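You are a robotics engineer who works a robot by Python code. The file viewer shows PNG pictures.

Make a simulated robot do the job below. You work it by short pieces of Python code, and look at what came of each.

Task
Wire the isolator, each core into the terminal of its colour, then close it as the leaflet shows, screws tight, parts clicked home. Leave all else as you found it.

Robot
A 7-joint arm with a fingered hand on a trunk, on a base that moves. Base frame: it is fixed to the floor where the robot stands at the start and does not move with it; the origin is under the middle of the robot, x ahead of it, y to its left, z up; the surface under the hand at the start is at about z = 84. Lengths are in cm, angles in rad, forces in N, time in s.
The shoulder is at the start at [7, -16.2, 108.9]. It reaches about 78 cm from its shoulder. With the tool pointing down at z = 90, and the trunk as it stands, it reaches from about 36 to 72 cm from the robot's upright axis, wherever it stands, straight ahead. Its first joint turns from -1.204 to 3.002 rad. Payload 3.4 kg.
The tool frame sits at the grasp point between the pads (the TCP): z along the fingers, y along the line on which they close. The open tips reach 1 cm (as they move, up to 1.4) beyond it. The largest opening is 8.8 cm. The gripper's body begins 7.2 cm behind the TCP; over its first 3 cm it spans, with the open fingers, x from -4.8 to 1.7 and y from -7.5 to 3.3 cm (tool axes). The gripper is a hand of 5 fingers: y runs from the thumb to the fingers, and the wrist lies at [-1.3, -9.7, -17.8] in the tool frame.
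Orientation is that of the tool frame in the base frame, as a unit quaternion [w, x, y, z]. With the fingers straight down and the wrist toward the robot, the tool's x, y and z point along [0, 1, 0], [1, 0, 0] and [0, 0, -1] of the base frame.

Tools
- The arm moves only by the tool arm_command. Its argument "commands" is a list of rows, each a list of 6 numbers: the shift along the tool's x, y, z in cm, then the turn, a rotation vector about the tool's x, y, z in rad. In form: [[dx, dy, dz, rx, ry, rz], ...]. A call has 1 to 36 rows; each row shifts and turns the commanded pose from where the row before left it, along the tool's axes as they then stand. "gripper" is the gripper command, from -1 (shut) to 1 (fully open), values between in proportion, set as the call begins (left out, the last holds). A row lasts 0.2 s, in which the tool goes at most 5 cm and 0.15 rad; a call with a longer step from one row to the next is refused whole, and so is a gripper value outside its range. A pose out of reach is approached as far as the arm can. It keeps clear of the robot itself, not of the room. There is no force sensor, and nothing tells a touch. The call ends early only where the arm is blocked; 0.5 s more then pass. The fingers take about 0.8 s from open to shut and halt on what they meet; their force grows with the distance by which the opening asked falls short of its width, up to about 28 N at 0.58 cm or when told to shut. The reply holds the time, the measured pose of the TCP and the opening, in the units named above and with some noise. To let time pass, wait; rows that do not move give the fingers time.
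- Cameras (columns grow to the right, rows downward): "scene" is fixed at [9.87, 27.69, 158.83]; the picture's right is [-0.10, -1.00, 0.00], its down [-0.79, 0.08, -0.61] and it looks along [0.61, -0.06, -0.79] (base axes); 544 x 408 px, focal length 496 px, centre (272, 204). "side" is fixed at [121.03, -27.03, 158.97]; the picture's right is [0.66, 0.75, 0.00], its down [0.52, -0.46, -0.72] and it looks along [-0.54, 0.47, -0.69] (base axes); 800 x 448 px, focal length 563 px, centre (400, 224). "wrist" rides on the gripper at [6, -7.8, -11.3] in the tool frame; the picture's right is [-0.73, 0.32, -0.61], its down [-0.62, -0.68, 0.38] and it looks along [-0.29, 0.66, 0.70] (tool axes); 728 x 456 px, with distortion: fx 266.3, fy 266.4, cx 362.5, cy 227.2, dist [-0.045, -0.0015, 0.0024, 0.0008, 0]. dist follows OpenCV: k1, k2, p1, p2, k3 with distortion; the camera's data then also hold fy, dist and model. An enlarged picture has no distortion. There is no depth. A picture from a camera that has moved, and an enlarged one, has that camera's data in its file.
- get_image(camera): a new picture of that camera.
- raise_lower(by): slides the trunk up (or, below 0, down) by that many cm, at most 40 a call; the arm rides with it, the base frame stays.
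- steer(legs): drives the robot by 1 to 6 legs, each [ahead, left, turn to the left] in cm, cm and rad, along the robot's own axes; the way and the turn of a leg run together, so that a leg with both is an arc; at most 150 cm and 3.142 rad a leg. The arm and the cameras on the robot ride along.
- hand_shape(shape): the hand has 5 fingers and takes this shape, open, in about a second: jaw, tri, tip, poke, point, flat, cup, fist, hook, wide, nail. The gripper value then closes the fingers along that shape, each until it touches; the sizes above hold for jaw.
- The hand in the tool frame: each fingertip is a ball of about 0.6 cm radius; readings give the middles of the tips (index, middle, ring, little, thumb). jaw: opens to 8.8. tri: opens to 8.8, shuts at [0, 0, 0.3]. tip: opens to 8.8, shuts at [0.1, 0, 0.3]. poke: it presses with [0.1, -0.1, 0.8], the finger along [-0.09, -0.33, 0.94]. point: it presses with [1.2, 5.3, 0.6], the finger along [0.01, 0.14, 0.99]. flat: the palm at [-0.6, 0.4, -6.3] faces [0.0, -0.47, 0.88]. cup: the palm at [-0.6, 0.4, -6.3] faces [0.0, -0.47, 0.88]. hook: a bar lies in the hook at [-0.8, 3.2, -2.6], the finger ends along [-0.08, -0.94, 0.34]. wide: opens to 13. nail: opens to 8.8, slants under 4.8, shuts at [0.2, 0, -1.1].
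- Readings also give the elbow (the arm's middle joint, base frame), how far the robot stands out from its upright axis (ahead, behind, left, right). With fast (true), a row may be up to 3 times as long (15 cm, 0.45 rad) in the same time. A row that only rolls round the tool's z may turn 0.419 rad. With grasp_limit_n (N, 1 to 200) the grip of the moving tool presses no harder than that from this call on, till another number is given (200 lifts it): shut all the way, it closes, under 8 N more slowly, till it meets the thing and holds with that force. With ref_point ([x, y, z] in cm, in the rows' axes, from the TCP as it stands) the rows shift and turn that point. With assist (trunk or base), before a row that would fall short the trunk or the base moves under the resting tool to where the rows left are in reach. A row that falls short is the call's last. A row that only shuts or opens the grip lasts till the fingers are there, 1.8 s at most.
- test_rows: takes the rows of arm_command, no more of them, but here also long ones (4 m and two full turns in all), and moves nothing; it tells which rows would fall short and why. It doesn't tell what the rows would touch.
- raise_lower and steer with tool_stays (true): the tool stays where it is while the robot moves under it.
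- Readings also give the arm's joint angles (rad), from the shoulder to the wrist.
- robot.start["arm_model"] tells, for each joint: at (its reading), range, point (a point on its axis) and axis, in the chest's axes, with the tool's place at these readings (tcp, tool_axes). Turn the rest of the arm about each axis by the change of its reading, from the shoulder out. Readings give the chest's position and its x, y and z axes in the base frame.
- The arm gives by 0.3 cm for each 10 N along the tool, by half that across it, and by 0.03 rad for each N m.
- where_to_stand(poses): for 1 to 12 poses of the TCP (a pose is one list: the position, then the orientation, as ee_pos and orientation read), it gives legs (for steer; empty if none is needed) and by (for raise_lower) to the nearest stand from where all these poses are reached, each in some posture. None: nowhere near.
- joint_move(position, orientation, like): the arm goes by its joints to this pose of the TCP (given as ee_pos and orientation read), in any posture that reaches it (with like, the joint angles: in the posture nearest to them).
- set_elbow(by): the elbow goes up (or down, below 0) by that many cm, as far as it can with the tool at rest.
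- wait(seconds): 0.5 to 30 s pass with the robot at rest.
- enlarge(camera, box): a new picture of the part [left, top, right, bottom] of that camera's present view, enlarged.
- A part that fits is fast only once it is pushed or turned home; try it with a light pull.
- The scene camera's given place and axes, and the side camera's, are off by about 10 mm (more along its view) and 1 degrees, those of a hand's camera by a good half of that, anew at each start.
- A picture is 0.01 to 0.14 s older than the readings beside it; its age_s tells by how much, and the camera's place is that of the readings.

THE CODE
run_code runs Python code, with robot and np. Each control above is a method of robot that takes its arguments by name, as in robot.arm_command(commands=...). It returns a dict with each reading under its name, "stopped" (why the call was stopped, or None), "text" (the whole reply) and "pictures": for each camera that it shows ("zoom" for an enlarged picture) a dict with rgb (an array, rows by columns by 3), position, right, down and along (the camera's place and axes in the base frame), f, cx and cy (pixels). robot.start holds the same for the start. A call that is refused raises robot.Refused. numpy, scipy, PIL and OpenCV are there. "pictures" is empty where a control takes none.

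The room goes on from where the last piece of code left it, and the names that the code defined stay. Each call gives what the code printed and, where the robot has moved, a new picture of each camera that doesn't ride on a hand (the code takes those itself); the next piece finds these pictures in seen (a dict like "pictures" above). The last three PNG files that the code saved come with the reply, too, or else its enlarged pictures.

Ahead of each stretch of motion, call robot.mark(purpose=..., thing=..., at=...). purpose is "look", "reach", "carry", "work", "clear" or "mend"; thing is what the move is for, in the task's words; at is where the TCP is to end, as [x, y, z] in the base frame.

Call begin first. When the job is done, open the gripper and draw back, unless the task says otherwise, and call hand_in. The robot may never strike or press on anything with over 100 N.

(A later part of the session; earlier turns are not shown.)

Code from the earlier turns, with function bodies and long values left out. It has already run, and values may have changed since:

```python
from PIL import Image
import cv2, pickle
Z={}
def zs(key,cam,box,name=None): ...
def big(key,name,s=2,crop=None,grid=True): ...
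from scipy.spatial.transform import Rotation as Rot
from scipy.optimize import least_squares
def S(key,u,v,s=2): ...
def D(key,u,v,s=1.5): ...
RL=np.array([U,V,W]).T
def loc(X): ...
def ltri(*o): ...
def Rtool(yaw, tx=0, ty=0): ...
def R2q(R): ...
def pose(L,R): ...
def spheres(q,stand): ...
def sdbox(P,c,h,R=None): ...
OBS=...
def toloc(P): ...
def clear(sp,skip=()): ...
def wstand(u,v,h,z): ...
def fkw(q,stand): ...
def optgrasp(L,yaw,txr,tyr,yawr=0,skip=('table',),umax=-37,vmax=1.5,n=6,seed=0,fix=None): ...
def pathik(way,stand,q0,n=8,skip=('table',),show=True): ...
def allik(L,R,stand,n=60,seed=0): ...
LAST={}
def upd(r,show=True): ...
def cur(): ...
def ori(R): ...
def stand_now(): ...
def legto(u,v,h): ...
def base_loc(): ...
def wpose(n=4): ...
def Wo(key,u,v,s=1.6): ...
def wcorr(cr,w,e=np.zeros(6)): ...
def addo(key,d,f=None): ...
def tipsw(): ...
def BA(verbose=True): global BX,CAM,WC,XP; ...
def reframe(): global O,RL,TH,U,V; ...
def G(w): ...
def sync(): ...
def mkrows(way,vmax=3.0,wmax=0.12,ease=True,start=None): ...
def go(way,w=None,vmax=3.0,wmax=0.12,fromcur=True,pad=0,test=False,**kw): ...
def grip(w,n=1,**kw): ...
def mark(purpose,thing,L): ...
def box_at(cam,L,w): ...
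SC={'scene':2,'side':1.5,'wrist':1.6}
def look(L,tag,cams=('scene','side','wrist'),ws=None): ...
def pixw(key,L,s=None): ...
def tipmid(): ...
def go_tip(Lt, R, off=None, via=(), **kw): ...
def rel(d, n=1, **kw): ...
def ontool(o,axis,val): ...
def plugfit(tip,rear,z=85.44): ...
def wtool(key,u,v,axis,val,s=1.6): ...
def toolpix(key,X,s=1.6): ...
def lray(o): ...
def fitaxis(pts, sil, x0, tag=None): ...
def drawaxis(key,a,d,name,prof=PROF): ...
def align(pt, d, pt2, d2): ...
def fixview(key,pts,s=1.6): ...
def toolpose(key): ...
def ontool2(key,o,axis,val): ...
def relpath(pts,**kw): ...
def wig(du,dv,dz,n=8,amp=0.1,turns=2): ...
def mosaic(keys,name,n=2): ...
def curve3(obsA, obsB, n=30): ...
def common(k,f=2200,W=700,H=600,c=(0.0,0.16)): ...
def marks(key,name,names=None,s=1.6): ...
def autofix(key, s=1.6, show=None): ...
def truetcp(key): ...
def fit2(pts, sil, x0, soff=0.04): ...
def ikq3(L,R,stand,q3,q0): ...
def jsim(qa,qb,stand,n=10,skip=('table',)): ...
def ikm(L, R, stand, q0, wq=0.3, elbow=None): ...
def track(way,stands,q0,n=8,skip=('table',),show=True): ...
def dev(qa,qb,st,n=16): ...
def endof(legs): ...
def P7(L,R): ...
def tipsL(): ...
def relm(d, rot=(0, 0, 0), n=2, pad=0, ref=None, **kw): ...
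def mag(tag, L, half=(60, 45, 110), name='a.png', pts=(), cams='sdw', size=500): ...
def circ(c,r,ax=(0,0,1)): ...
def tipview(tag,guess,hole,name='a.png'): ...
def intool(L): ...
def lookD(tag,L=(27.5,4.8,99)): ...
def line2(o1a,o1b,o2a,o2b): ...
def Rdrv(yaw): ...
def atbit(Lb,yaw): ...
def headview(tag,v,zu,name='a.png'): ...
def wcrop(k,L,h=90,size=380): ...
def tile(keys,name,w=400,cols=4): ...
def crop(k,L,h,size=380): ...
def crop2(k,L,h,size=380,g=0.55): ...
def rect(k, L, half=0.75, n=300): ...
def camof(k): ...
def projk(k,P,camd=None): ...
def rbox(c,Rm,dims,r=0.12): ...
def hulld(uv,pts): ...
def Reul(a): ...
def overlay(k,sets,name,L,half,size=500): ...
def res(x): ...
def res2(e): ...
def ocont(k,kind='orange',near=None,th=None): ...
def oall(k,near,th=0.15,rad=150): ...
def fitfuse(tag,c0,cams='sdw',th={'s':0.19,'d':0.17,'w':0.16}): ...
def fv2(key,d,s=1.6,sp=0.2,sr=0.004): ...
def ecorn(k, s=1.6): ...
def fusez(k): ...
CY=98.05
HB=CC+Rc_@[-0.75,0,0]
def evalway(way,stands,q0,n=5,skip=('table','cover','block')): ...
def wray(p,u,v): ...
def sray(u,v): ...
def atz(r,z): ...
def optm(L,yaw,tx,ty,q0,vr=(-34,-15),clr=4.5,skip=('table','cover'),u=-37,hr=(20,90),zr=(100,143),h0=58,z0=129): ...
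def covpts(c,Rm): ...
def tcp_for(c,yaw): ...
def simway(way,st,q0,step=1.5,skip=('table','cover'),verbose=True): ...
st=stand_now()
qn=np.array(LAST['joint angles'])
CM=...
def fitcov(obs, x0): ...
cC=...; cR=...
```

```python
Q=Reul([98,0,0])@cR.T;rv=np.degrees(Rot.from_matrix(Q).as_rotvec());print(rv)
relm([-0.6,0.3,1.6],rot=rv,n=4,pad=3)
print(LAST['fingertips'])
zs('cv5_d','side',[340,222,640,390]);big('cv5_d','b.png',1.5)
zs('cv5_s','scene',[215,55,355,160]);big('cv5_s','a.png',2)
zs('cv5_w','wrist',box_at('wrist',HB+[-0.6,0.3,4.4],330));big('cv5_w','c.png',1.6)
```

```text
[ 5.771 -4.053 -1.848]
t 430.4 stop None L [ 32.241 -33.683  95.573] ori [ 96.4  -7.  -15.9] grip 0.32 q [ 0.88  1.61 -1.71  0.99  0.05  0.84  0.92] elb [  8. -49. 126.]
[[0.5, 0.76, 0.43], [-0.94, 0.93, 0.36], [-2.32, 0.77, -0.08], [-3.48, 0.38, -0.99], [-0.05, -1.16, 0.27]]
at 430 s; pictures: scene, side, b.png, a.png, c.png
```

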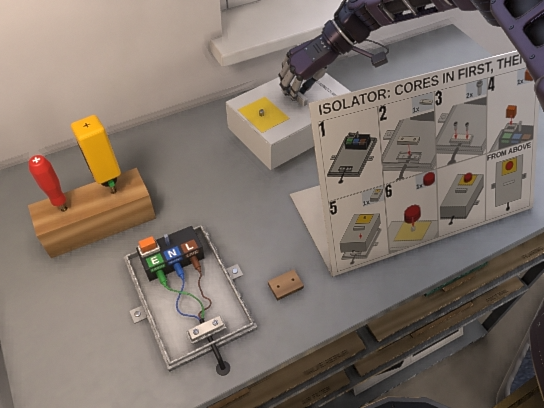

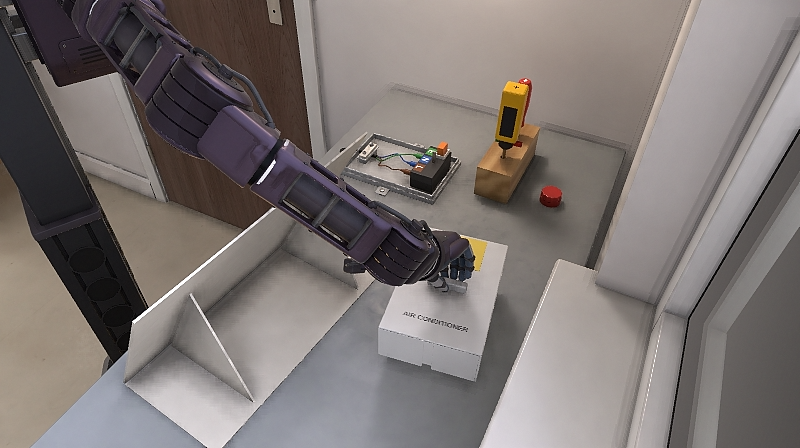

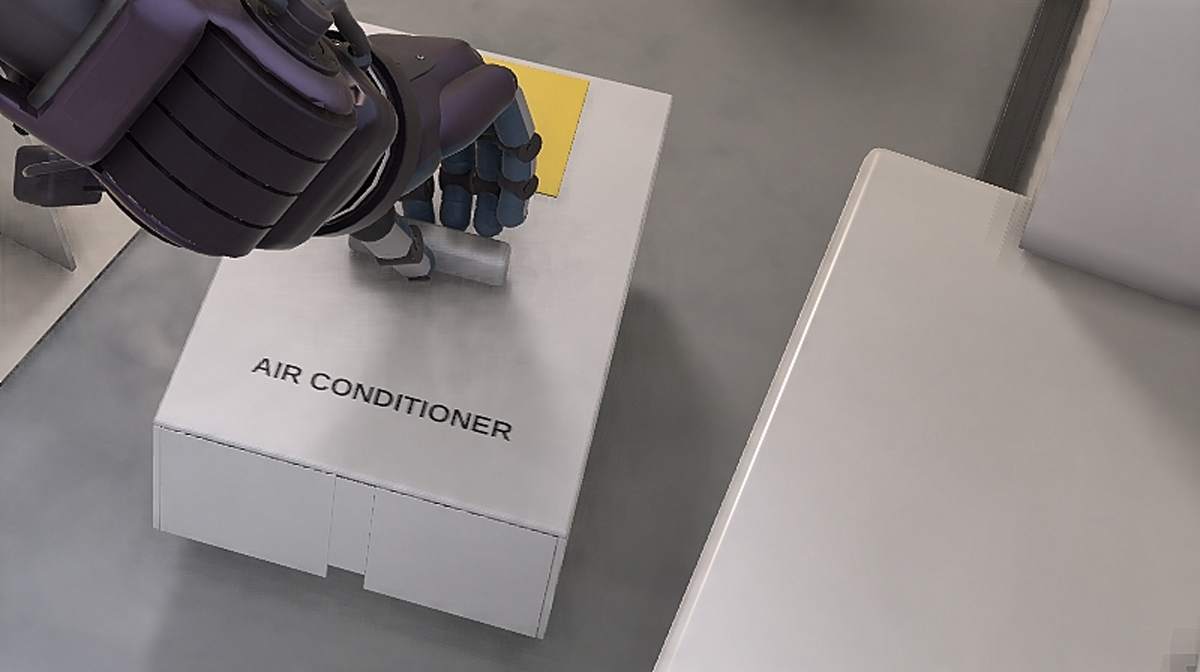

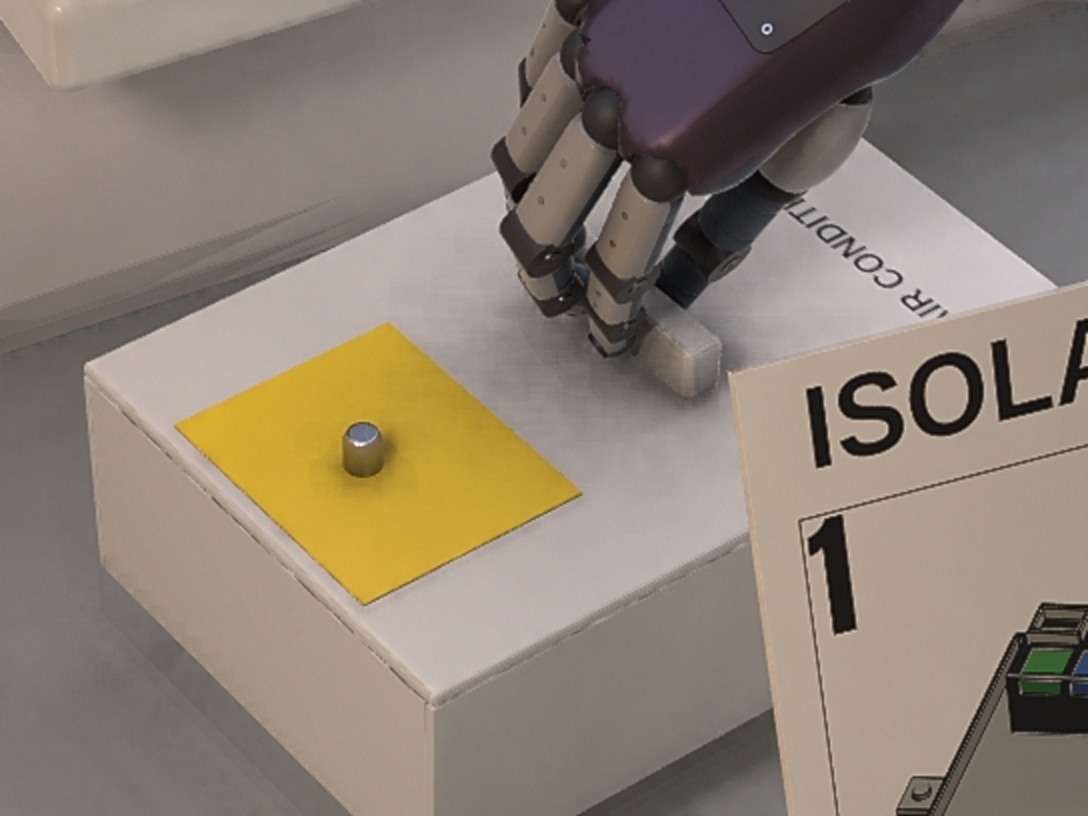

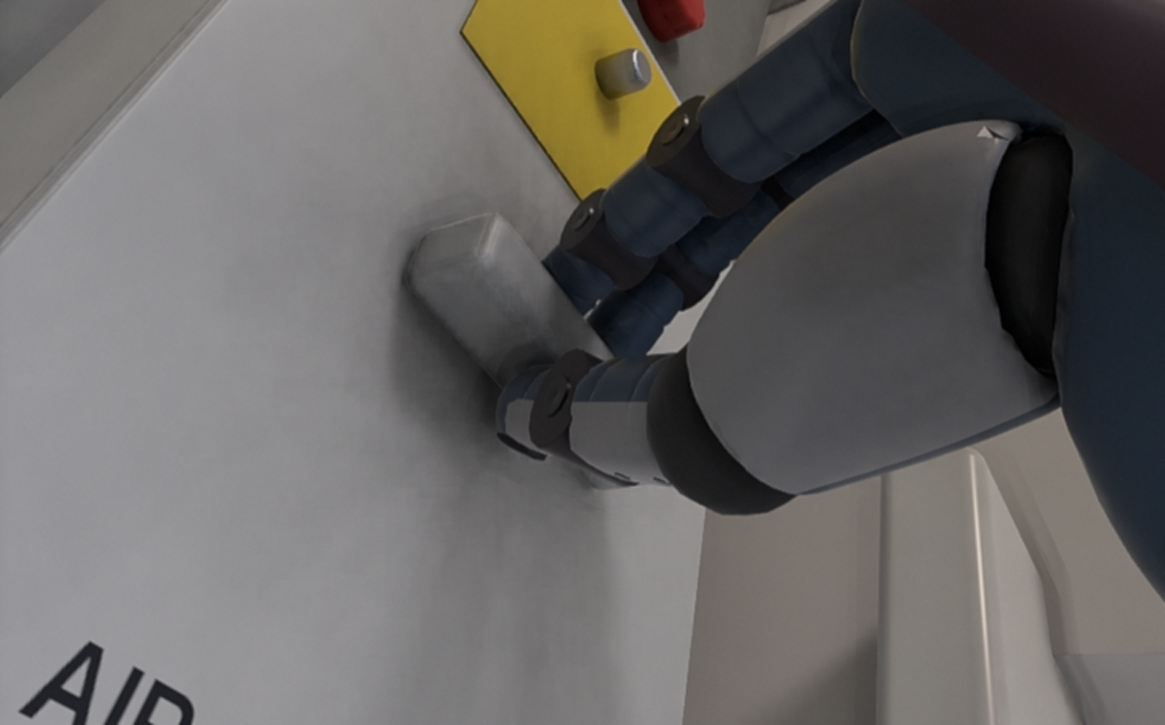

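```python
cC,cR=fitcov([('cv5_s','y1',175,427),('cv5_s','y2',387,322),('cv5_s','y3',582,493),('cv5_s','y4',365,604),('cv5_s','stud',363,432),('cv5_s','c1',84,367),('cv5_s','c4',431,702),('cv5_s','b1',101,565),
 ('cv5_d','c1',672,96),('cv5_d','c2',568,535),('cv5_d','c3',153,420),('cv5_d','b2',543,640),('cv5_d','b3',153,527),('cv5_d','y1',589,81)],[32.3,-33,94.4,98,0,0])
pG,RG_=cur();LG=loc(pG);RGl=RL.T@RG_
def tcp_for(c,yaw):
    Q=Reul([yaw,0,0])@cR.T;return (np.array(c,float)+Q@(LG-cC),RL@Q@RGl)
def covclear(cw):
    out=[]
    for (c0_,y0),(c1_,y1) in zip(cw[:-1],cw[1:]):
        mn={}
        for t in np.linspace(0,1,8):
            P=covpts(np.array(c0_)*(1-t)+np.array(c1_)*t,Reul([y0*(1-t)+y1*t,0,0]))
            for k,v in OBS.items():
                if k not in('table','cover'): mn[k]=min(mn.get(k,99),sdbox(P,*v).min())
        out.append({k:round(float(v),1) for k,v in mn.items() if v<6})
    return out
st=stand_now();qn=np.array(LAST['joint angles']);print(LAST['trunk travel left (down, up)'])
for dz,zs_ in ((12,(106,105,103.5,101.5)),(15,(108,106.5,104.5,102))):
    s2=(st[0],st[1],st[2],st[3]+dz);print('trunk +',dz)
    cw=[((cC[0],cC[1],cC[2]+dz),98),((31.5,-24,zs_[0]),88),((28.5,-16.5,zs_[1]),74),((21.5,-12,zs_[2]),52),((12,-4.5,zs_[3]),15),((8,0,99.8),0),((8,0,92.1),0)]
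    print(covclear(cw[:-1]))
    way=[tcp_for(*w) for w in cw];q1,_,_=ikm(*way[0],s2,qn)
    o=simway(way,s2,q1);print('min |q6|',np.abs(o[:,5]).min().round(2),'clr',o[:,8].min().round(1))
```

```text
cover centre [ 32.41 -32.88  94.31] yaw 99.3 pitch(front down) 0.3 roll(left up) 1.3 res 2.2
[-76.0, 18.0]
trunk + 12
[{'sill': 5.0}, {'leafrib': 4.0}, {'leaf': 4.2, 'wood': 5.4, 'yellow': 3.7}, {'leaf': 4.0, 'wood': 4.1, 'yellow': 3.1, 'block': 5.9}, {'wood': 4.2, 'yellow': 4.9, 'block': 4.5}]
   [ 31.1 -24.8 107.3] [ 0.92  1.59 -1.59  1.32 -0.22  0.35  1.31] e 0.00 c 6.9 [  8. -48. 138.]
   [ 28.  -17.2 106.3] [-0.19  1.13  0.07  1.58 -2.17  0.63  2.95] e 0.00 c 2.6 [  5. -48. 127.]
   [ 20.8 -12.4 104.8] [ 0.03  0.46  0.37  1.83 -2.81  1.19  2.95] e 1.37 c 5.2 [ -5. -39. 113.]
min |q6| 0.13 clr 2.6
trunk + 15
[{}, {'leaf': 5.3, 'leafrib': 5.3}, {'leaf': 3.7, 'yellow': 3.7}, {'leaf': 3.8, 'wood': 4.6, 'yellow': 3.1}, {'wood': 4.6, 'yellow': 4.9, 'block': 4.5}]
   [ 31.1 -24.8 109.3] [ 0.93  1.57 -1.63  1.3  -0.13  0.34  1.22] e 0.00 c 8.3 [  9. -48. 141.]
   [ 28.  -17.2 107.8] [-0.17  1.12  0.01  1.55 -2.18  0.59  2.95] e 0.00 c 4.0 [  5. -48. 129.]
   [ 20.8 -12.4 105.8] [ 0.01  0.46  0.36  1.78 -2.81  1.12  2.95] e 1.47 c 6.0 [ -5. -39. 116.]
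min |q6| 0.1 clr 4.0
at 430 s; pictures: none, as the robot has not moved
```

```python
s2=(st[0],st[1],st[2],st[3]+17)
for zs_ in ((107.5,105,103,101),(106,103.5,102.5,101),(104.5,102.5,102,101)):
    cw=[((cC[0],cC[1],cC[2]+17),98),((32,-24,zs_[0]),88),((29,-16.5,zs_[1]),74),((21.5,-12,zs_[2]),52),((12,-4.5,zs_[3]),15),((8,0,99.8),0),((8,0,92.1),0)]
    print(zs_,covclear(cw[:-1]))
    way=[tcp_for(*w) for w in cw];q1,_,_=ikm(*way[0],s2,qn)
    o=simway(way,s2,q1);print('min |q6|',np.abs(o[:,5]).min().round(2),'clr',o[:,8].min().round(1))
    i=np.abs(o[:,5]).argmin();print(o[max(i-4,0):i+4].round(2))
```

```text
(107.5, 105, 103, 101) [{}, {'leafrib': 4.7}, {'leaf': 4.4, 'wood': 4.9, 'yellow': 3.7}, {'leaf': 4.1, 'wood': 3.6, 'yellow': 3.1, 'block': 5.4}, {'wood': 3.8, 'yellow': 4.9, 'block': 4.5}]
   [ 31.6 -24.8 108.8] [ 0.92  1.5  -1.7   1.2   0.08  0.37  1.03] e 0.00 c 8.3 [  9. -46. 142.]
   [ 28.5 -17.2 106.3] [ 0.97  1.38 -1.7   1.43  0.13 -0.15  1.16] e 0.00 c 2.8 [ 10. -43. 140.]
   [ 20.8 -12.4 104.3] [ 0.89  1.22 -1.62  1.72  0.12 -0.89  1.44] e 0.00 c 6.1 [ 10. -39. 136.]
   [ 11.2  -4.4 102.3] [ 1.41  0.54 -2.36  1.52  0.82 -1.36  2.21] e 0.00 c 12.8 [  6. -18. 138.]
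   [  7.2   0.3 101.1] [ 1.38  0.24 -2.42  1.16  1.22 -1.36  2.26] e 0.00 c 14.6 [ -0. -12. 137.]
   [ 7.2  0.3 93.4] [ 1.11  0.11 -2.42  0.72  1.22 -1.23  2.12] e 0.00 c 7.2 [ -5. -12. 129.]
min |q6| 0.01 clr 2.7
[[  0.92   1.5   -1.7    1.2    0.08   0.37   1.03   0.     8.29   9.13 -46.29 141.52]
 [  0.93   1.49  -1.7    1.25   0.08   0.28   1.06   0.     7.22   9.2  -46.05 141.39]
 [  0.94   1.48  -1.7    1.3    0.08   0.19   1.08   0.     6.2    9.31 -45.7  141.18]
 [  0.95   1.46  -1.71   1.34   0.09   0.1    1.11   0.     5.21   9.45 -45.24 140.92]
 [  0.97   1.44  -1.72   1.38   0.1    0.01   1.12   0.     4.28   9.6  -44.68 140.6 ]
 [  0.97   1.41  -1.71   1.41   0.12  -0.07   1.14   0.     3.42   9.75 -44.03 140.2 ]
 [  0.97   1.38  -1.7    1.43   0.13  -0.15   1.16   0.     2.82   9.89 -43.3  139.73]
 [  0.94   1.38  -1.67   1.49   0.11  -0.27   1.21   0.     2.74   9.89 -43.16 139.46]]
(106, 103.5, 102.5, 101) [{}, {'leafrib': 3.9}, {'leaf': 4.7, 'leafrib': 5.7, 'wood': 4.4, 'yellow': 3.7}, {'leaf': 4.2, 'wood': 3.6, 'yellow': 3.1, 'block': 5.4}, {'wood': 3.8, 'yellow': 4.9, 'block': 4.5}]
   [ 31.6 -24.8 107.3] [ 0.89  1.46 -1.71  1.15  0.2   0.38  0.92] e 0.00 c 7.3 [  9. -46. 141.]
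   [ 28.5 -17.2 104.8] [ 0.68  1.35 -1.38  1.38  0.27 -0.15  0.95] e 0.00 c 1.6 [  9. -43. 138.]
   [ 20.8 -12.4 103.8] [ 0.59  1.19 -1.23  1.71  0.12 -0.9   1.29] e 0.00 c 5.8 [  9. -41. 134.]
   [ 11.2  -4.4 102.3] [ 1.41  0.54 -2.36  1.52  0.82 -1.36  2.21] e 0.00 c 12.8 [  6. -18. 138.]
   [  7.2   0.3 101.1] [ 1.38  0.24 -2.42  1.16  1.22 -1.36  2.26] e 0.00 c 14.6 [ -0. -12. 137.]
   [ 7.2  0.3 93.4] [ 1.11  0.11 -2.42  0.72  1.22 -1.23  2.12] e 0.00 c 7.2 [ -5. -12. 129.]
min |q6| 0.02 clr 1.6
[[  0.89   1.46  -1.71   1.15   0.2    0.38   0.92   0.     7.33   9.31 -45.51 140.64]
 [  0.89   1.45  -1.7    1.21   0.22   0.29   0.92   0.     6.22   9.37 -45.31 140.51]
 [  0.88   1.44  -1.67   1.26   0.26   0.2    0.91   0.     5.14   9.43 -45.01 140.26]
 [  0.84   1.42  -1.62   1.3    0.3    0.11   0.89   0.     4.08   9.48 -44.69 139.86]
 [  0.77   1.4   -1.52   1.33   0.32   0.02   0.88   0.     3.07   9.47 -44.38 139.25]
 [  0.71   1.38  -1.44   1.36   0.3   -0.06   0.91   0.     2.13   9.44 -44.   138.52]
 [  0.68   1.35  -1.38   1.38   0.27  -0.15   0.95   0.     1.57   9.44 -43.47 137.78]
 [  0.63   1.34  -1.32   1.45   0.2   -0.26   1.04   0.     1.69   9.32 -43.54 137.4 ]]
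(104.5, 102.5, 102, 101) [{}, {'leafrib': 3.5, 'wood': 5.6}, {'leaf': 5.0, 'leafrib': 5.7, 'wood': 3.9, 'yellow': 3.7}, {'leaf': 4.3, 'wood': 3.4, 'yellow': 3.1, 'block': 5.4}, {'wood': 3.8, 'yellow': 4.9, 'block': 4.5}]
   [ 31.6 -24.8 105.8] [ 0.85  1.42 -1.71  1.1   0.29  0.4   0.84] e 0.00 c 6.5 [  9. -45. 140.]
   [ 28.5 -17.2 103.8] [ 0.55  1.32 -1.23  1.35  0.37 -0.14  0.81] e 0.00 c 0.8 [  9. -44. 137.]
   [ 20.8 -12.4 103.3] [ 0.41  1.15 -1.01  1.69  0.11 -0.9   1.2 ] e 0.00 c 5.6 [  8. -42. 132.]
   [ 11.2  -4.4 102.3] [ 1.41  0.54 -2.36  1.52  0.82 -1.36  2.21] e 0.00 c 12.8 [  6. -18. 138.]
   [  7.2   0.3 101.1] [ 1.38  0.24 -2.42  1.16  1.22 -1.36  2.26] e 0.00 c 14.6 [ -0. -12. 137.]
   [ 7.2  0.3 93.4] [ 1.11  0.11 -2.42  0.72  1.22 -1.23  2.12] e 0.00 c 7.2 [ -5. -12. 129.]
min |q6| 0.04 clr 0.8
[[  0.85   1.42  -1.71   1.1    0.29   0.4    0.84   0.     6.53   9.43 -44.73 139.65]
 [  0.84   1.41  -1.69   1.16   0.33   0.31   0.83   0.     5.43   9.46 -44.6  139.58]
 [  0.83   1.41  -1.65   1.21   0.37   0.22   0.8    0.     4.34   9.49 -44.4  139.36]
 [  0.78   1.39  -1.58   1.26   0.43   0.13   0.76   0.     3.29   9.47 -44.2  138.95]
 [  0.68   1.37  -1.44   1.29   0.45   0.04   0.73   0.     2.26   9.36 -44.06 138.25]
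 [  0.59   1.35  -1.31   1.33   0.42  -0.06   0.76   0.     1.29   9.21 -43.88 137.37]
 [  0.55   1.32  -1.23   1.35   0.37  -0.14   0.81   0.     0.8    9.08 -43.51 136.5 ]
 [  0.47   1.3   -1.13   1.42   0.27  -0.26   0.91   0.     1.12   8.85 -43.74 135.97]]
at 430 s; pictures: none, as the robot has not moved
```

```python
upd(robot.raise_lower(by=17))
print(LAST['chest position'],LAST['fingertips'])
p_,R_=cur();c_=cC+loc(p_)-LG
def mkcw(dz=0): return [(tuple(c_),98),((32.3,-23.5,107.6+dz),88),((29.8,-15.3,105.3+dz),74),((21.3,-12,104+dz),51),((11.5,-4.8,101.5),15),((8,0,99.8),0),((8,0,92.1),0)]
cw=mkcw();print(covclear(cw[:-1]));way=[tcp_for(*w) for w in cw]
o=simway(way,stand_now(),LAST['joint angles']);print('min |q6|',np.abs(o[:,5]).min().round(2),'clr',o[:,8].min().round(1))
for dz in (-2,0,2,4):
    print(dz,end=' ');go([tcp_for(*w) for w in mkcw(dz)][1:],vmax=2.4,wmax=0.1,test=True)
zs('cv6_w','wrist',box_at('wrist',loc(p_)+[0,0,-0.1],330));big('cv6_w','c.png',1.6)
```

```text
t 433.1 stop None L [ 32.404 -33.707 112.473] ori [ 96.5  -7.5 -16. ] grip 0.41 q [ 0.74  1.61 -1.57  0.99  0.07  0.85  0.91] elb [  8. -49. 143.]
[20.56, -11.63, 144.3] [[0.5, 0.76, 0.43], [-1.02, 0.97, 0.27], [-2.26, 0.24, -0.16], [-3.48, 0.38, -0.99], [-0.02, -1.08, 0.38]]
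[{}, {'leafrib': 5.6, 'yellow': 5.6}, {'leaf': 5.0, 'leafrib': 6.0, 'wood': 5.9, 'yellow': 3.8}, {'leaf': 3.6, 'leafrib': 6.0, 'wood': 4.4, 'yellow': 3.3, 'block': 5.9}, {'wood': 4.6, 'yellow': 5.5, 'block': 4.5}]
   [ 31.9 -24.3 108.9] [ 0.81  1.5  -1.54  1.19 -0.03  0.37  1.13] e 0.00 c 8.5 [  9. -46. 141.]
   [ 29.3 -16.  106.6] [ 1.31  1.34 -2.1   1.4  -0.08 -0.14  1.46] e 0.00 c 3.8 [ 11. -41. 141.]
   [ 20.6 -12.4 105.3] [ 1.3   1.2  -2.11  1.77  0.15 -0.91  1.62] e 0.00 c 6.7 [ 11. -37. 140.]
   [ 10.7  -4.7 102.8] [ 1.46  0.53 -2.41  1.58  0.85 -1.36  2.25] e 0.00 c 13.4 [  6. -18. 139.]
   [  7.2   0.3 101.1] [ 1.4   0.24 -2.43  1.18  1.23 -1.36  2.26] e 0.00 c 14.6 [ -0. -12. 137.]
   [ 7.2  0.3 93.4] [ 1.14  0.12 -2.43  0.76  1.23 -1.24  2.14] e 0.00 c 7.2 [ -5. -12. 129.]
min |q6| 0.0 clr 3.8
-2 30 every row is in reach
fingertips at the last pose, as now bent (base frame): [[49.5, 36.6, 92.7], [50.1, 35.3, 93.3], [49.7, 34.0, 93.9], [50.0, 33.1, 95.2], [47.9, 35.5, 92.7]]
0 30 every row is in reach
fingertips at the last pose, as now bent (base frame): [[49.5, 36.6, 92.7], [50.1, 35.3, 93.3], [49.7, 34.0, 93.9], [50.0, 33.1, 95.1], [47.9, 35.5, 92.7]]
2 29 every row is in reach
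fingertips at the last pose, as now bent (base frame): [[49.5, 36.6, 92.7], [50.1, 35.3, 93.3], [49.7, 34.0, 93.9], [49.9, 33.1, 95.2], [47.8, 35.5, 92.7]]
4 29 would fall short: row 14, 15, 16, 17, 18, 19, 20, 21, 22, 23, 24, 25, 26, 27, 28, 29 (row 14: joint 1 at its end (1 is at the shoulder); short by 0.8 cm and 0.035 rad; another posture of the arm reaches the last pose; with assist the robot looks for a place from which the rows are in reach)
fingertips at the last pose, as now bent (base frame): [[49.5, 36.6, 92.7], [50.1, 35.3, 93.2], [49.7, 34.0, 93.9], [49.9, 33.1, 95.1], [47.9, 35.5, 92.7]]
at 433 s; pictures: scene, side, c.png
```

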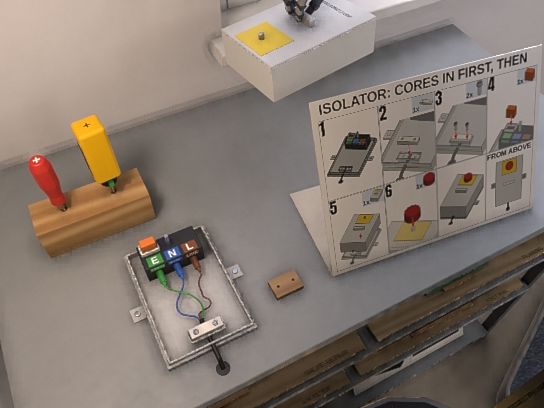

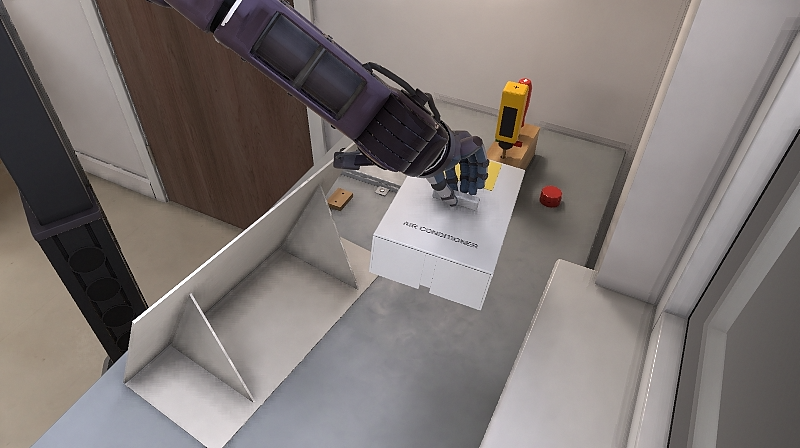

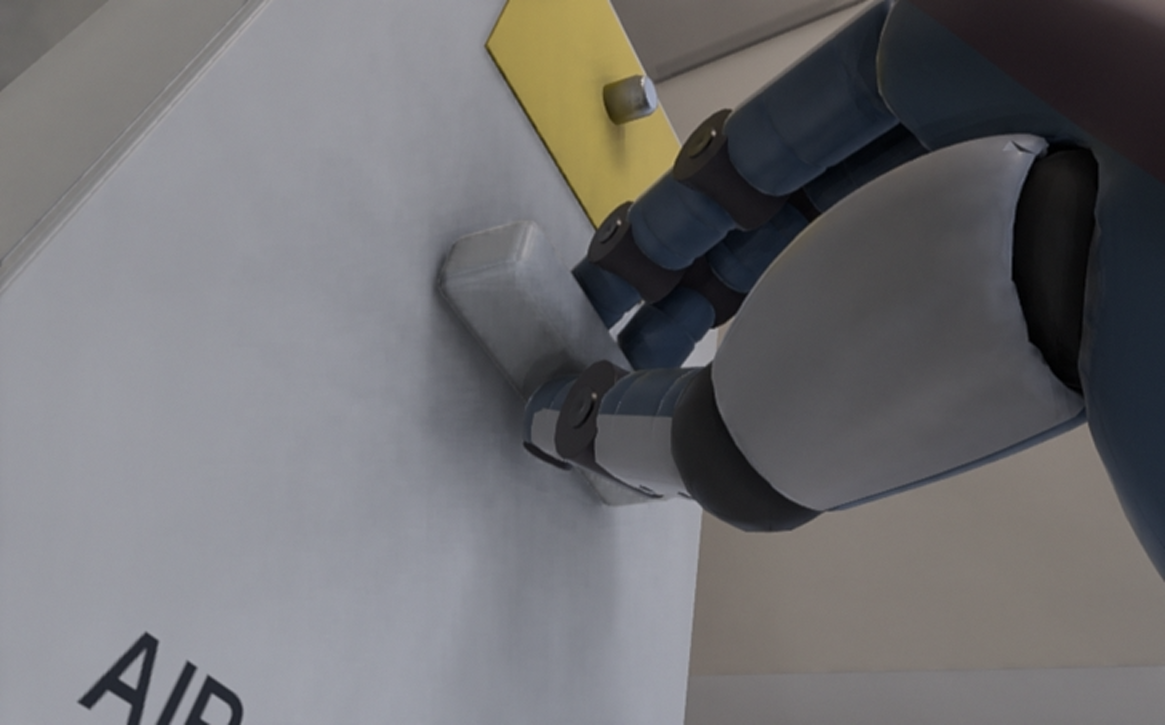

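```python
zs('cv6_d','side',[320,155,620,323]);big('cv6_d','b.png',1.5)
zs('cv6_s','scene',[215,0,385,127]);big('cv6_s','a.png',2)
zs('cv6b_w','wrist',box_at('wrist',loc(p_)+[0,0,-0.1],150));big('cv6b_w','c.png',1.6)
```

```text
at 433 s; pictures: b.png, a.png, c.png
```

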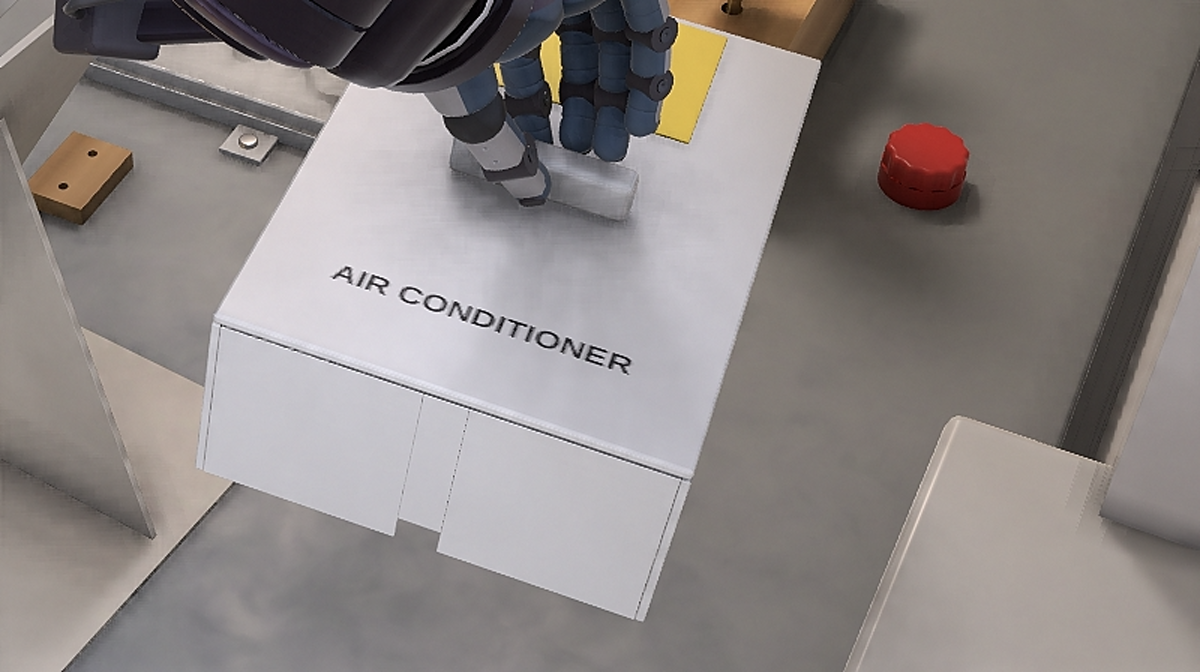

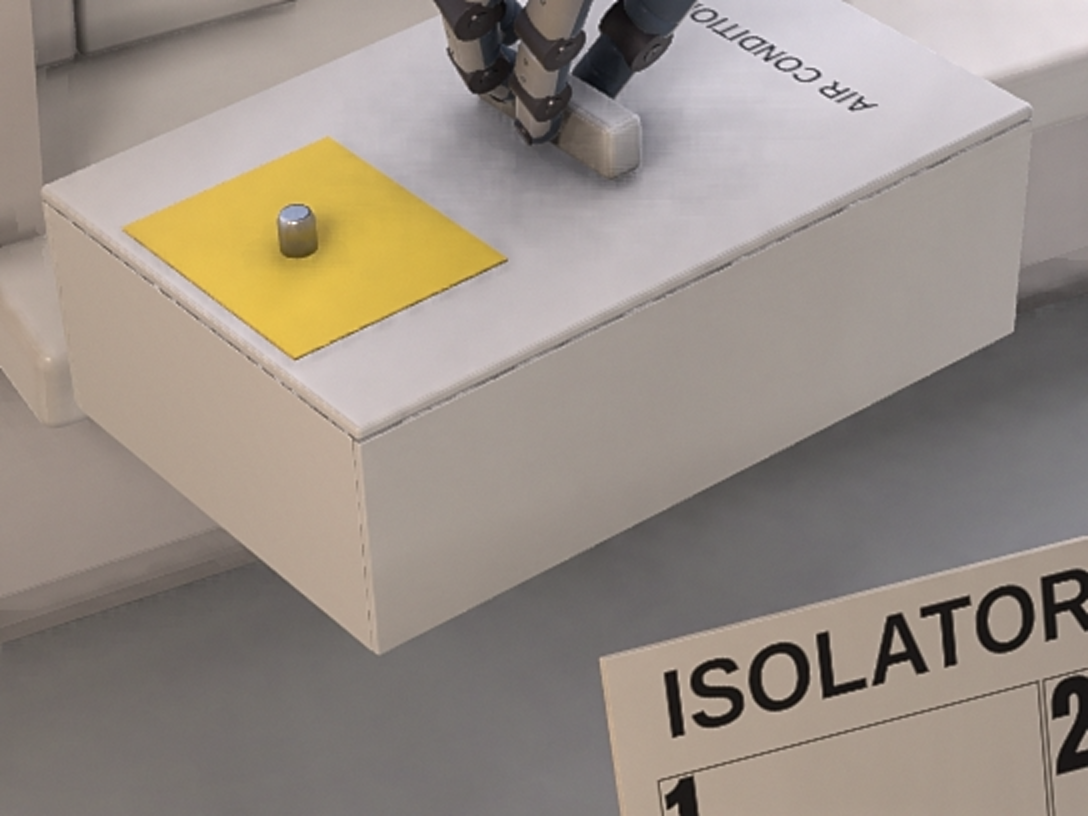

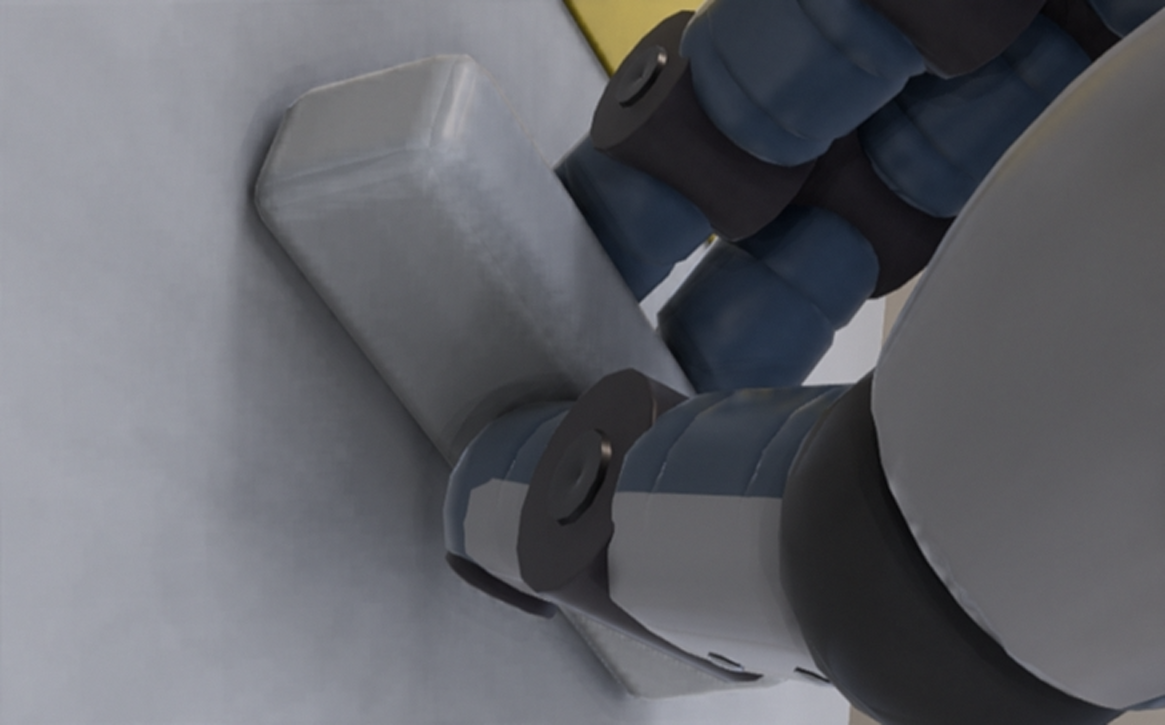

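```python
cC,cR=fitcov([('cv6_s','y1',123,229),('cv6_s','y2',328,137),('cv6_s','y3',508,259),('cv6_s','y4',297,359),('cv6_s','stud',295,212),('cv6_s','c1',42,191),('cv6_s','c4',359,433),('cv6_s','c3',1031,110),('cv6_s','b4',379,654),('cv6_s','b3',1015,330),
 ('cv6_d','c1',821,61),('cv6_d','c2',694,476),('cv6_d','c3',215,319),('cv6_d','b2',644,621),('cv6_d','b3',197,467),('cv6_d','y1',727,37),('cv6_d','y2',690,143)],[32.3,-33,111,98,0,0])
print(((tipsL()+[-0.1,0.05,0.22]-cC)@cR).round(2))
th,e=ltri(S('cv6_s',598,75),D('cv6_d',528,182));print('thumb',(th-cC)@cR,e)
ix,e=ltri(S('cv6_s',545,117),D('cv6_d',531,131));print('index',(ix-cC)@cR,e)
```

```text
cover centre [ 32.37 -32.9  111.08] yaw 97.9 pitch(front down) 3.0 roll(left up) 5.6 res 4.9
[[ 0.04  0.62  1.11]
 [ 0.11 -0.73  1.85]
 [-0.77 -1.72  2.56]
 [-0.87 -2.54  3.78]
 [-1.82  0.17  1.01]]
thumb [-2.052  0.221  1.233] 0.027
index [0.291 0.859 1.285] 0.077
at 433 s; pictures: none, as the robot has not moved
```

```python
WAY=[tcp_for(*w) for w in mkcw(-0.5)] if False else way
bxC=[int(v) for v in box_at('wrist',loc(p_)+[0,0,-0.1],300)]
zs('cw0','wrist',bxC)
go([way[1]],vmax=2.6,wmax=0.1,grasp_limit_n=11)
print(LAST['fingertips'])
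zs('cw1','wrist',bxC)
a=np.asarray(Z['cw0']['rgb']).astype(float).mean(2);b=np.asarray(Z['cw1']['rgb']).astype(float).mean(2)
Image.fromarray(cv2.resize(np.clip(np.dstack([a/a.mean(),b/b.mean(),b/b.mean()])*120,0,255).astype(np.uint8),None,fx=1.6,fy=1.6)).save('c.png')
zs('cv7_d','side',[330,130,630,298]);big('cv7_d','b.png',1.5)
zs('cv7_s','scene',[160,10,330,137]);big('cv7_s','a.png',2)
```

```text
t 435.1 stop None L [ 31.964 -24.097 108.983] ori [ 85.3  -7.4 -17.6] grip 0.41 q [ 0.78  1.51 -1.5   1.22 -0.08  0.35  1.16] elb [  9. -46. 141.]
[[0.5, 0.76, 0.43], [-0.94, 1.03, 0.34], [-2.26, 0.24, -0.16], [-3.48, 0.38, -0.99], [-0.02, -1.08, 0.38]]
at 435 s; pictures: scene, side, c.png, b.png, a.png
```

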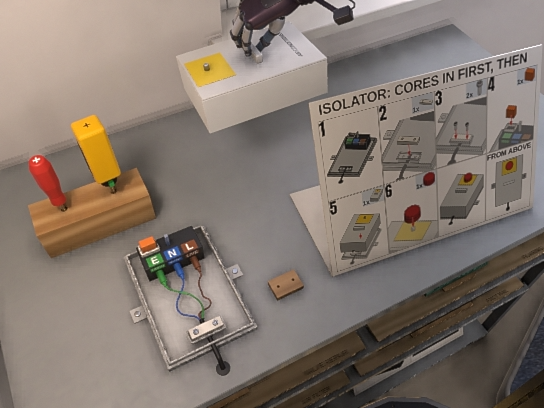

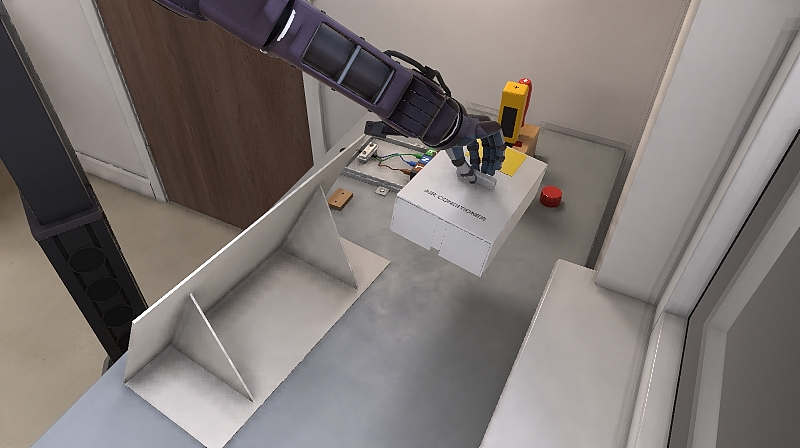

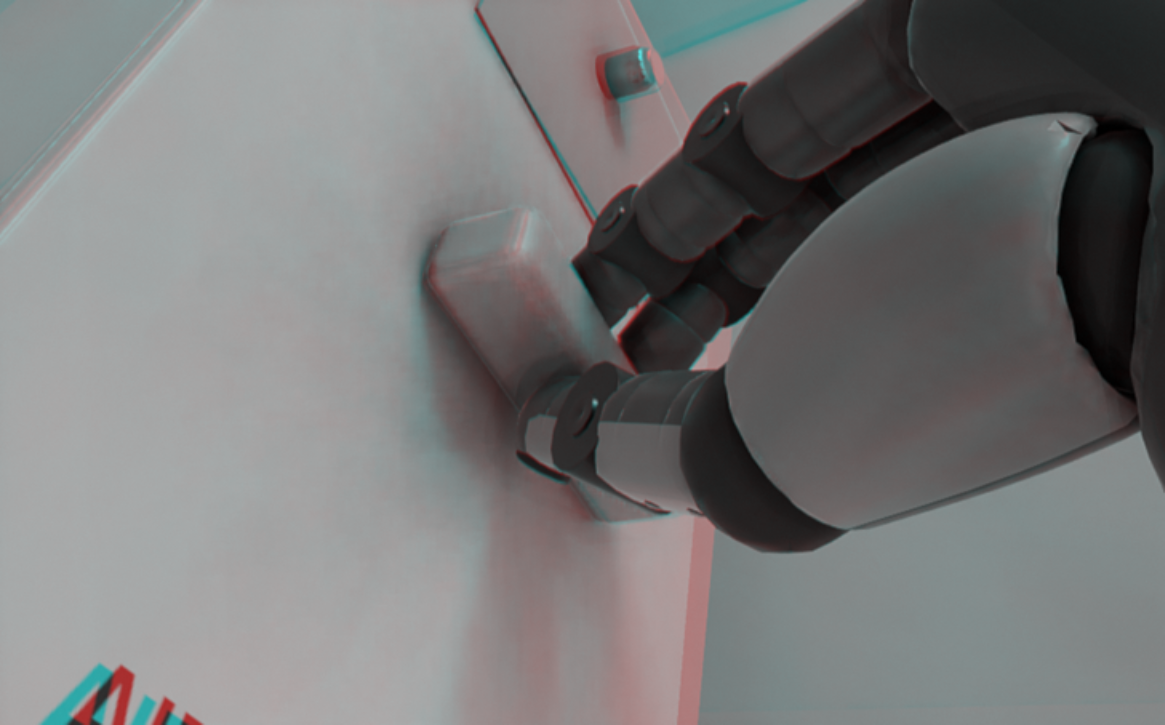

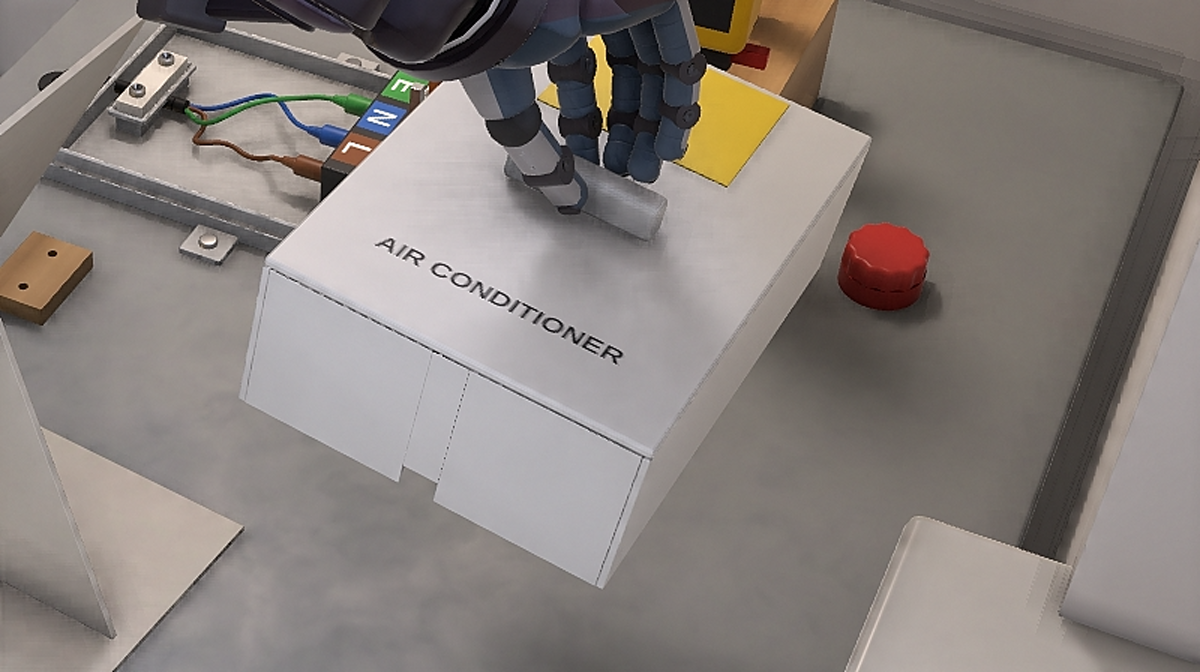

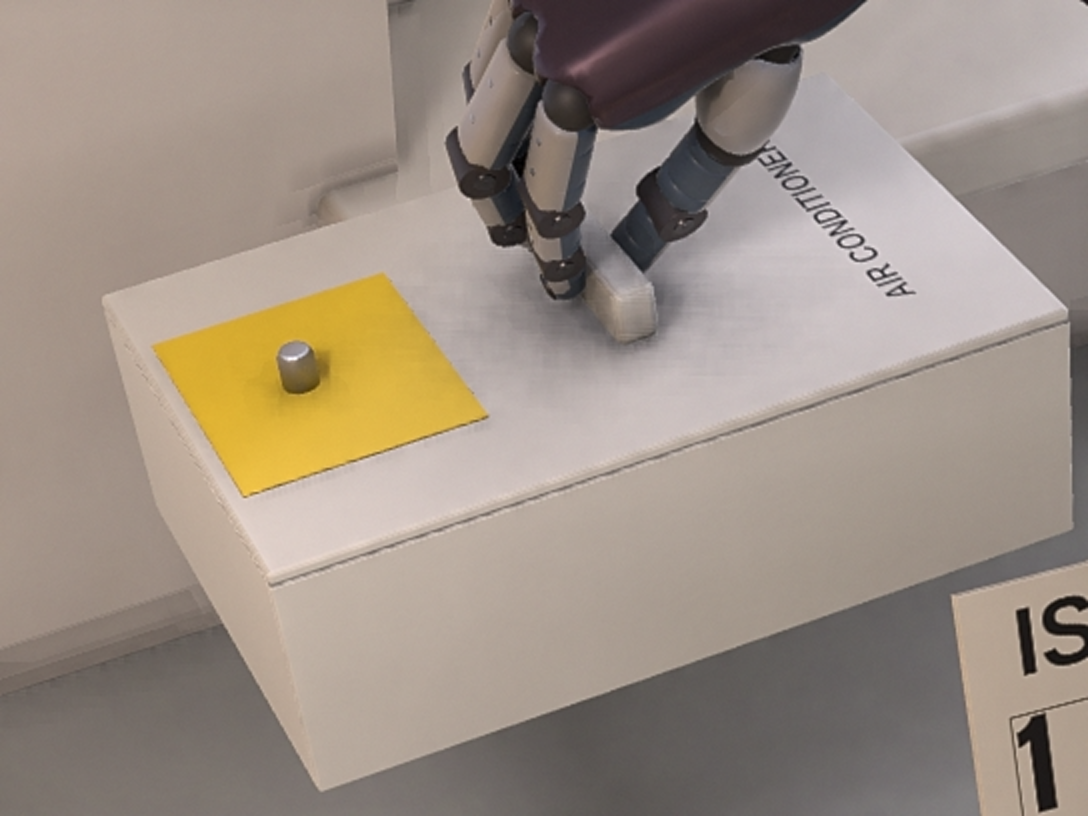

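```python
cC0,cR0=cC.copy(),cR.copy();rel0=((RL.T@R_).T@(cC0+cR0@[-0.75,0,0.8]-loc(p_)),(RL.T@R_).T@cR0)
cC,cR=fitcov([('cv7_s','y1',152,346),('cv7_s','y2',383,273),('cv7_s','y3',488,417),('cv7_s','y4',245,496),('cv7_s','stud',295,350),('cv7_s','c1',102,300),('cv7_s','c4',269,579),('cv7_s','c3',1068,313),('cv7_s','b4',321,791),('cv7_s','b3',1072,527),('cv7_s','c2',822,73),
 ('cv7_d','c1',871,137),('cv7_d','c2',653,454),('cv7_d','c3',265,262),('cv7_d','b2',603,588),('cv7_d','b3',240,398),('cv7_d','y1',789,102),('cv7_d','y2',727,186)],[32.3,-23,107,88,0,0])
p1,R1=cur();rel1=((RL.T@R1).T@(cC+cR@[-0.75,0,0.8]-loc(p1)),(RL.T@R1).T@cR)
print(rel0[0],rel1[0],np.degrees(Rot.from_matrix(rel1[1]@rel0[1].T).as_rotvec()))
th,e=ltri(S('cv7_s',640,243),D('cv7_d',565,190));print('thumb',(th-cC)@cR,e)
ix,e=ltri(S('cv7_s',562,278),D('cv7_d',582,152));print('index',(ix-cC)@cR,e)
print(((tipsL()+[-0.1,0.05,0.22]-cC)@cR).round(2))
```

```text
cover centre [ 31.97 -23.4  107.56] yaw 86.7 pitch(front down) 4.0 roll(left up) 7.1 res 2.9
[0.008 0.022 0.584] [ 0.111 -0.069  0.565] [ 0.97   2.921 -0.089]
thumb [-2.02   0.336  1.19 ] 0.002
index [0.382 0.781 1.198] 0.016
[[ 0.1   0.54  1.13]
 [ 0.23 -0.73  1.86]
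 [-0.75 -1.72  2.69]
 [-0.86 -2.48  3.95]
 [-1.76  0.09  1.03]]
at 435 s; pictures: none, as the robot has not moved
```

```python
pG,RG_=cur();LG=loc(pG);RGl=RL.T@RG_
def RZYX(a): return Rot.from_euler('ZYX',a,degrees=True).as_matrix()
def tcp_b(cb,yaw,pitch=0,roll=7.3):
    # cb: middle of the cover's open underside
    Rn=RZYX([yaw,pitch,roll]);Q=Rn@cR.T;c=np.array(cb,float)-Rn@[0,0,-6.8];return (c+Q@(LG-cC),RL@Q@RGl)
def cov_of(w):
    Q=RL.T@w[1]@RGl.T;return (w[0]+Q@(cC-LG),Q@cR)
OBS2=dict(OBS);OBS2['spindle']=([15.8,2,90],[0.9,2.3,1.45],None)
def covclear2(way):
    for (L0,R0),(L1,R1) in zip(way[:-1],way[1:]):
        mn={};rv=Rot.from_matrix(R1@R0.T).as_rotvec()
        for t in np.linspace(0,1,9):
            c,Rm=cov_of((L0*(1-t)+L1*t,Rot.from_rotvec(rv*t).as_matrix()@R0))
            g=np.array([[x,y,z] for x in np.linspace(-10.85,10.85,23) for y in np.linspace(-7.32,7.32,15) for z in (0,-3.4,-6.8) if abs(x)>10.8 or abs(y)>7.3])@Rm.T+c
            for k,v in OBS2.items():
                if k not in('table','cover'): mn[k]=min(mn.get(k,99),sdbox(g,*v).min())
        print(L1.round(1),{k:round(float(v),1) for k,v in mn.items() if v<5})
W=[(LG,RG_),(way[2][0]+[0.3,0,0],way[2][1]),way[3],tcp_b((11.3,-4.3,95.3),15,1.5),tcp_b((8,0,93.6),0),tcp_b((8,0,89.3),0)]
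for w in W: print(w[0].round(1),ori(w[1]))
covclear2(W)
o=simway(W+[tcp_b((8,0,85.3),0,0,7.3)],stand_now(),LAST['joint angles']);print('clr',o[:,8].min().round(1))
go(W[1:]+[tcp_b((8,0,85.3),0)],vmax=2.4,wmax=0.1,test=True)
```

```text
[ 32.  -24.1 109. ] [ 85.3  -7.4 -17.6]
[ 29.6 -16.  106.6] [ 71.2  -7.4 -17.2]
[ 20.6 -12.4 105.3] [ 48.2  -7.4 -17.2]
[ 11.   -5.3 103.4] [ 13.5  -9.8 -17.3]
[  7.2  -0.9 101.7] [ -1.5 -11.3 -17.2]
[ 7.2 -0.9 97.4] [ -1.5 -11.3 -17.2]
[ 29.6 -16.  106.6] {}
[ 20.6 -12.4 105.3] {'leaf': 4.8, 'yellow': 3.6}
[ 11.   -5.3 103.4] {'leaf': 3.7, 'wood': 4.4, 'yellow': 3.3, 'spindle': 4.6}
[  7.2  -0.9 101.7] {'wood': 4.8, 'block': 4.4, 'spindle': 3.0}
[ 7.2 -0.9 97.4] {'block': 1.5, 'spindle': 2.1}
   [ 29.6 -16.  106.6] [ 1.33  1.33 -2.12  1.38 -0.13 -0.12  1.52] e 0.00 c 4.0 [ 11. -41. 141.]
   [ 20.6 -12.4 105.3] [ 1.34  1.2  -2.16  1.77  0.14 -0.9   1.64] e 0.00 c 6.7 [ 11. -37. 140.]
   [ 11.   -5.3 103.4] [ 1.51  0.51 -2.5   1.63  0.83 -1.36  2.33] e 0.00 c 13.5 [  6. -17. 140.]
   [  7.2  -0.9 101.7] [ 1.44  0.23 -2.51  1.28  1.22 -1.36  2.36] e 0.37 c 15.4 [ -0. -11. 138.]
   [ 7.2 -0.9 97.4] [ 1.3   0.18 -2.51  1.09  1.2  -1.33  2.33] e 0.00 c 11.3 [ -2. -11. 134.]
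   [ 7.2 -0.9 93.4] [ 1.16  0.11 -2.51  0.85  1.2  -1.26  2.26] e 0.00 c 7.5 [ -5. -12. 130.]
clr 3.8
24 every row is in reach
fingertips at the last pose, as now bent (base frame): [[49.9, 35.3, 92.9], [50.5, 34.1, 93.4], [50.1, 32.7, 94.1], [50.3, 31.8, 95.3], [48.3, 34.2, 92.7]]
at 435 s; pictures: scene, side
```

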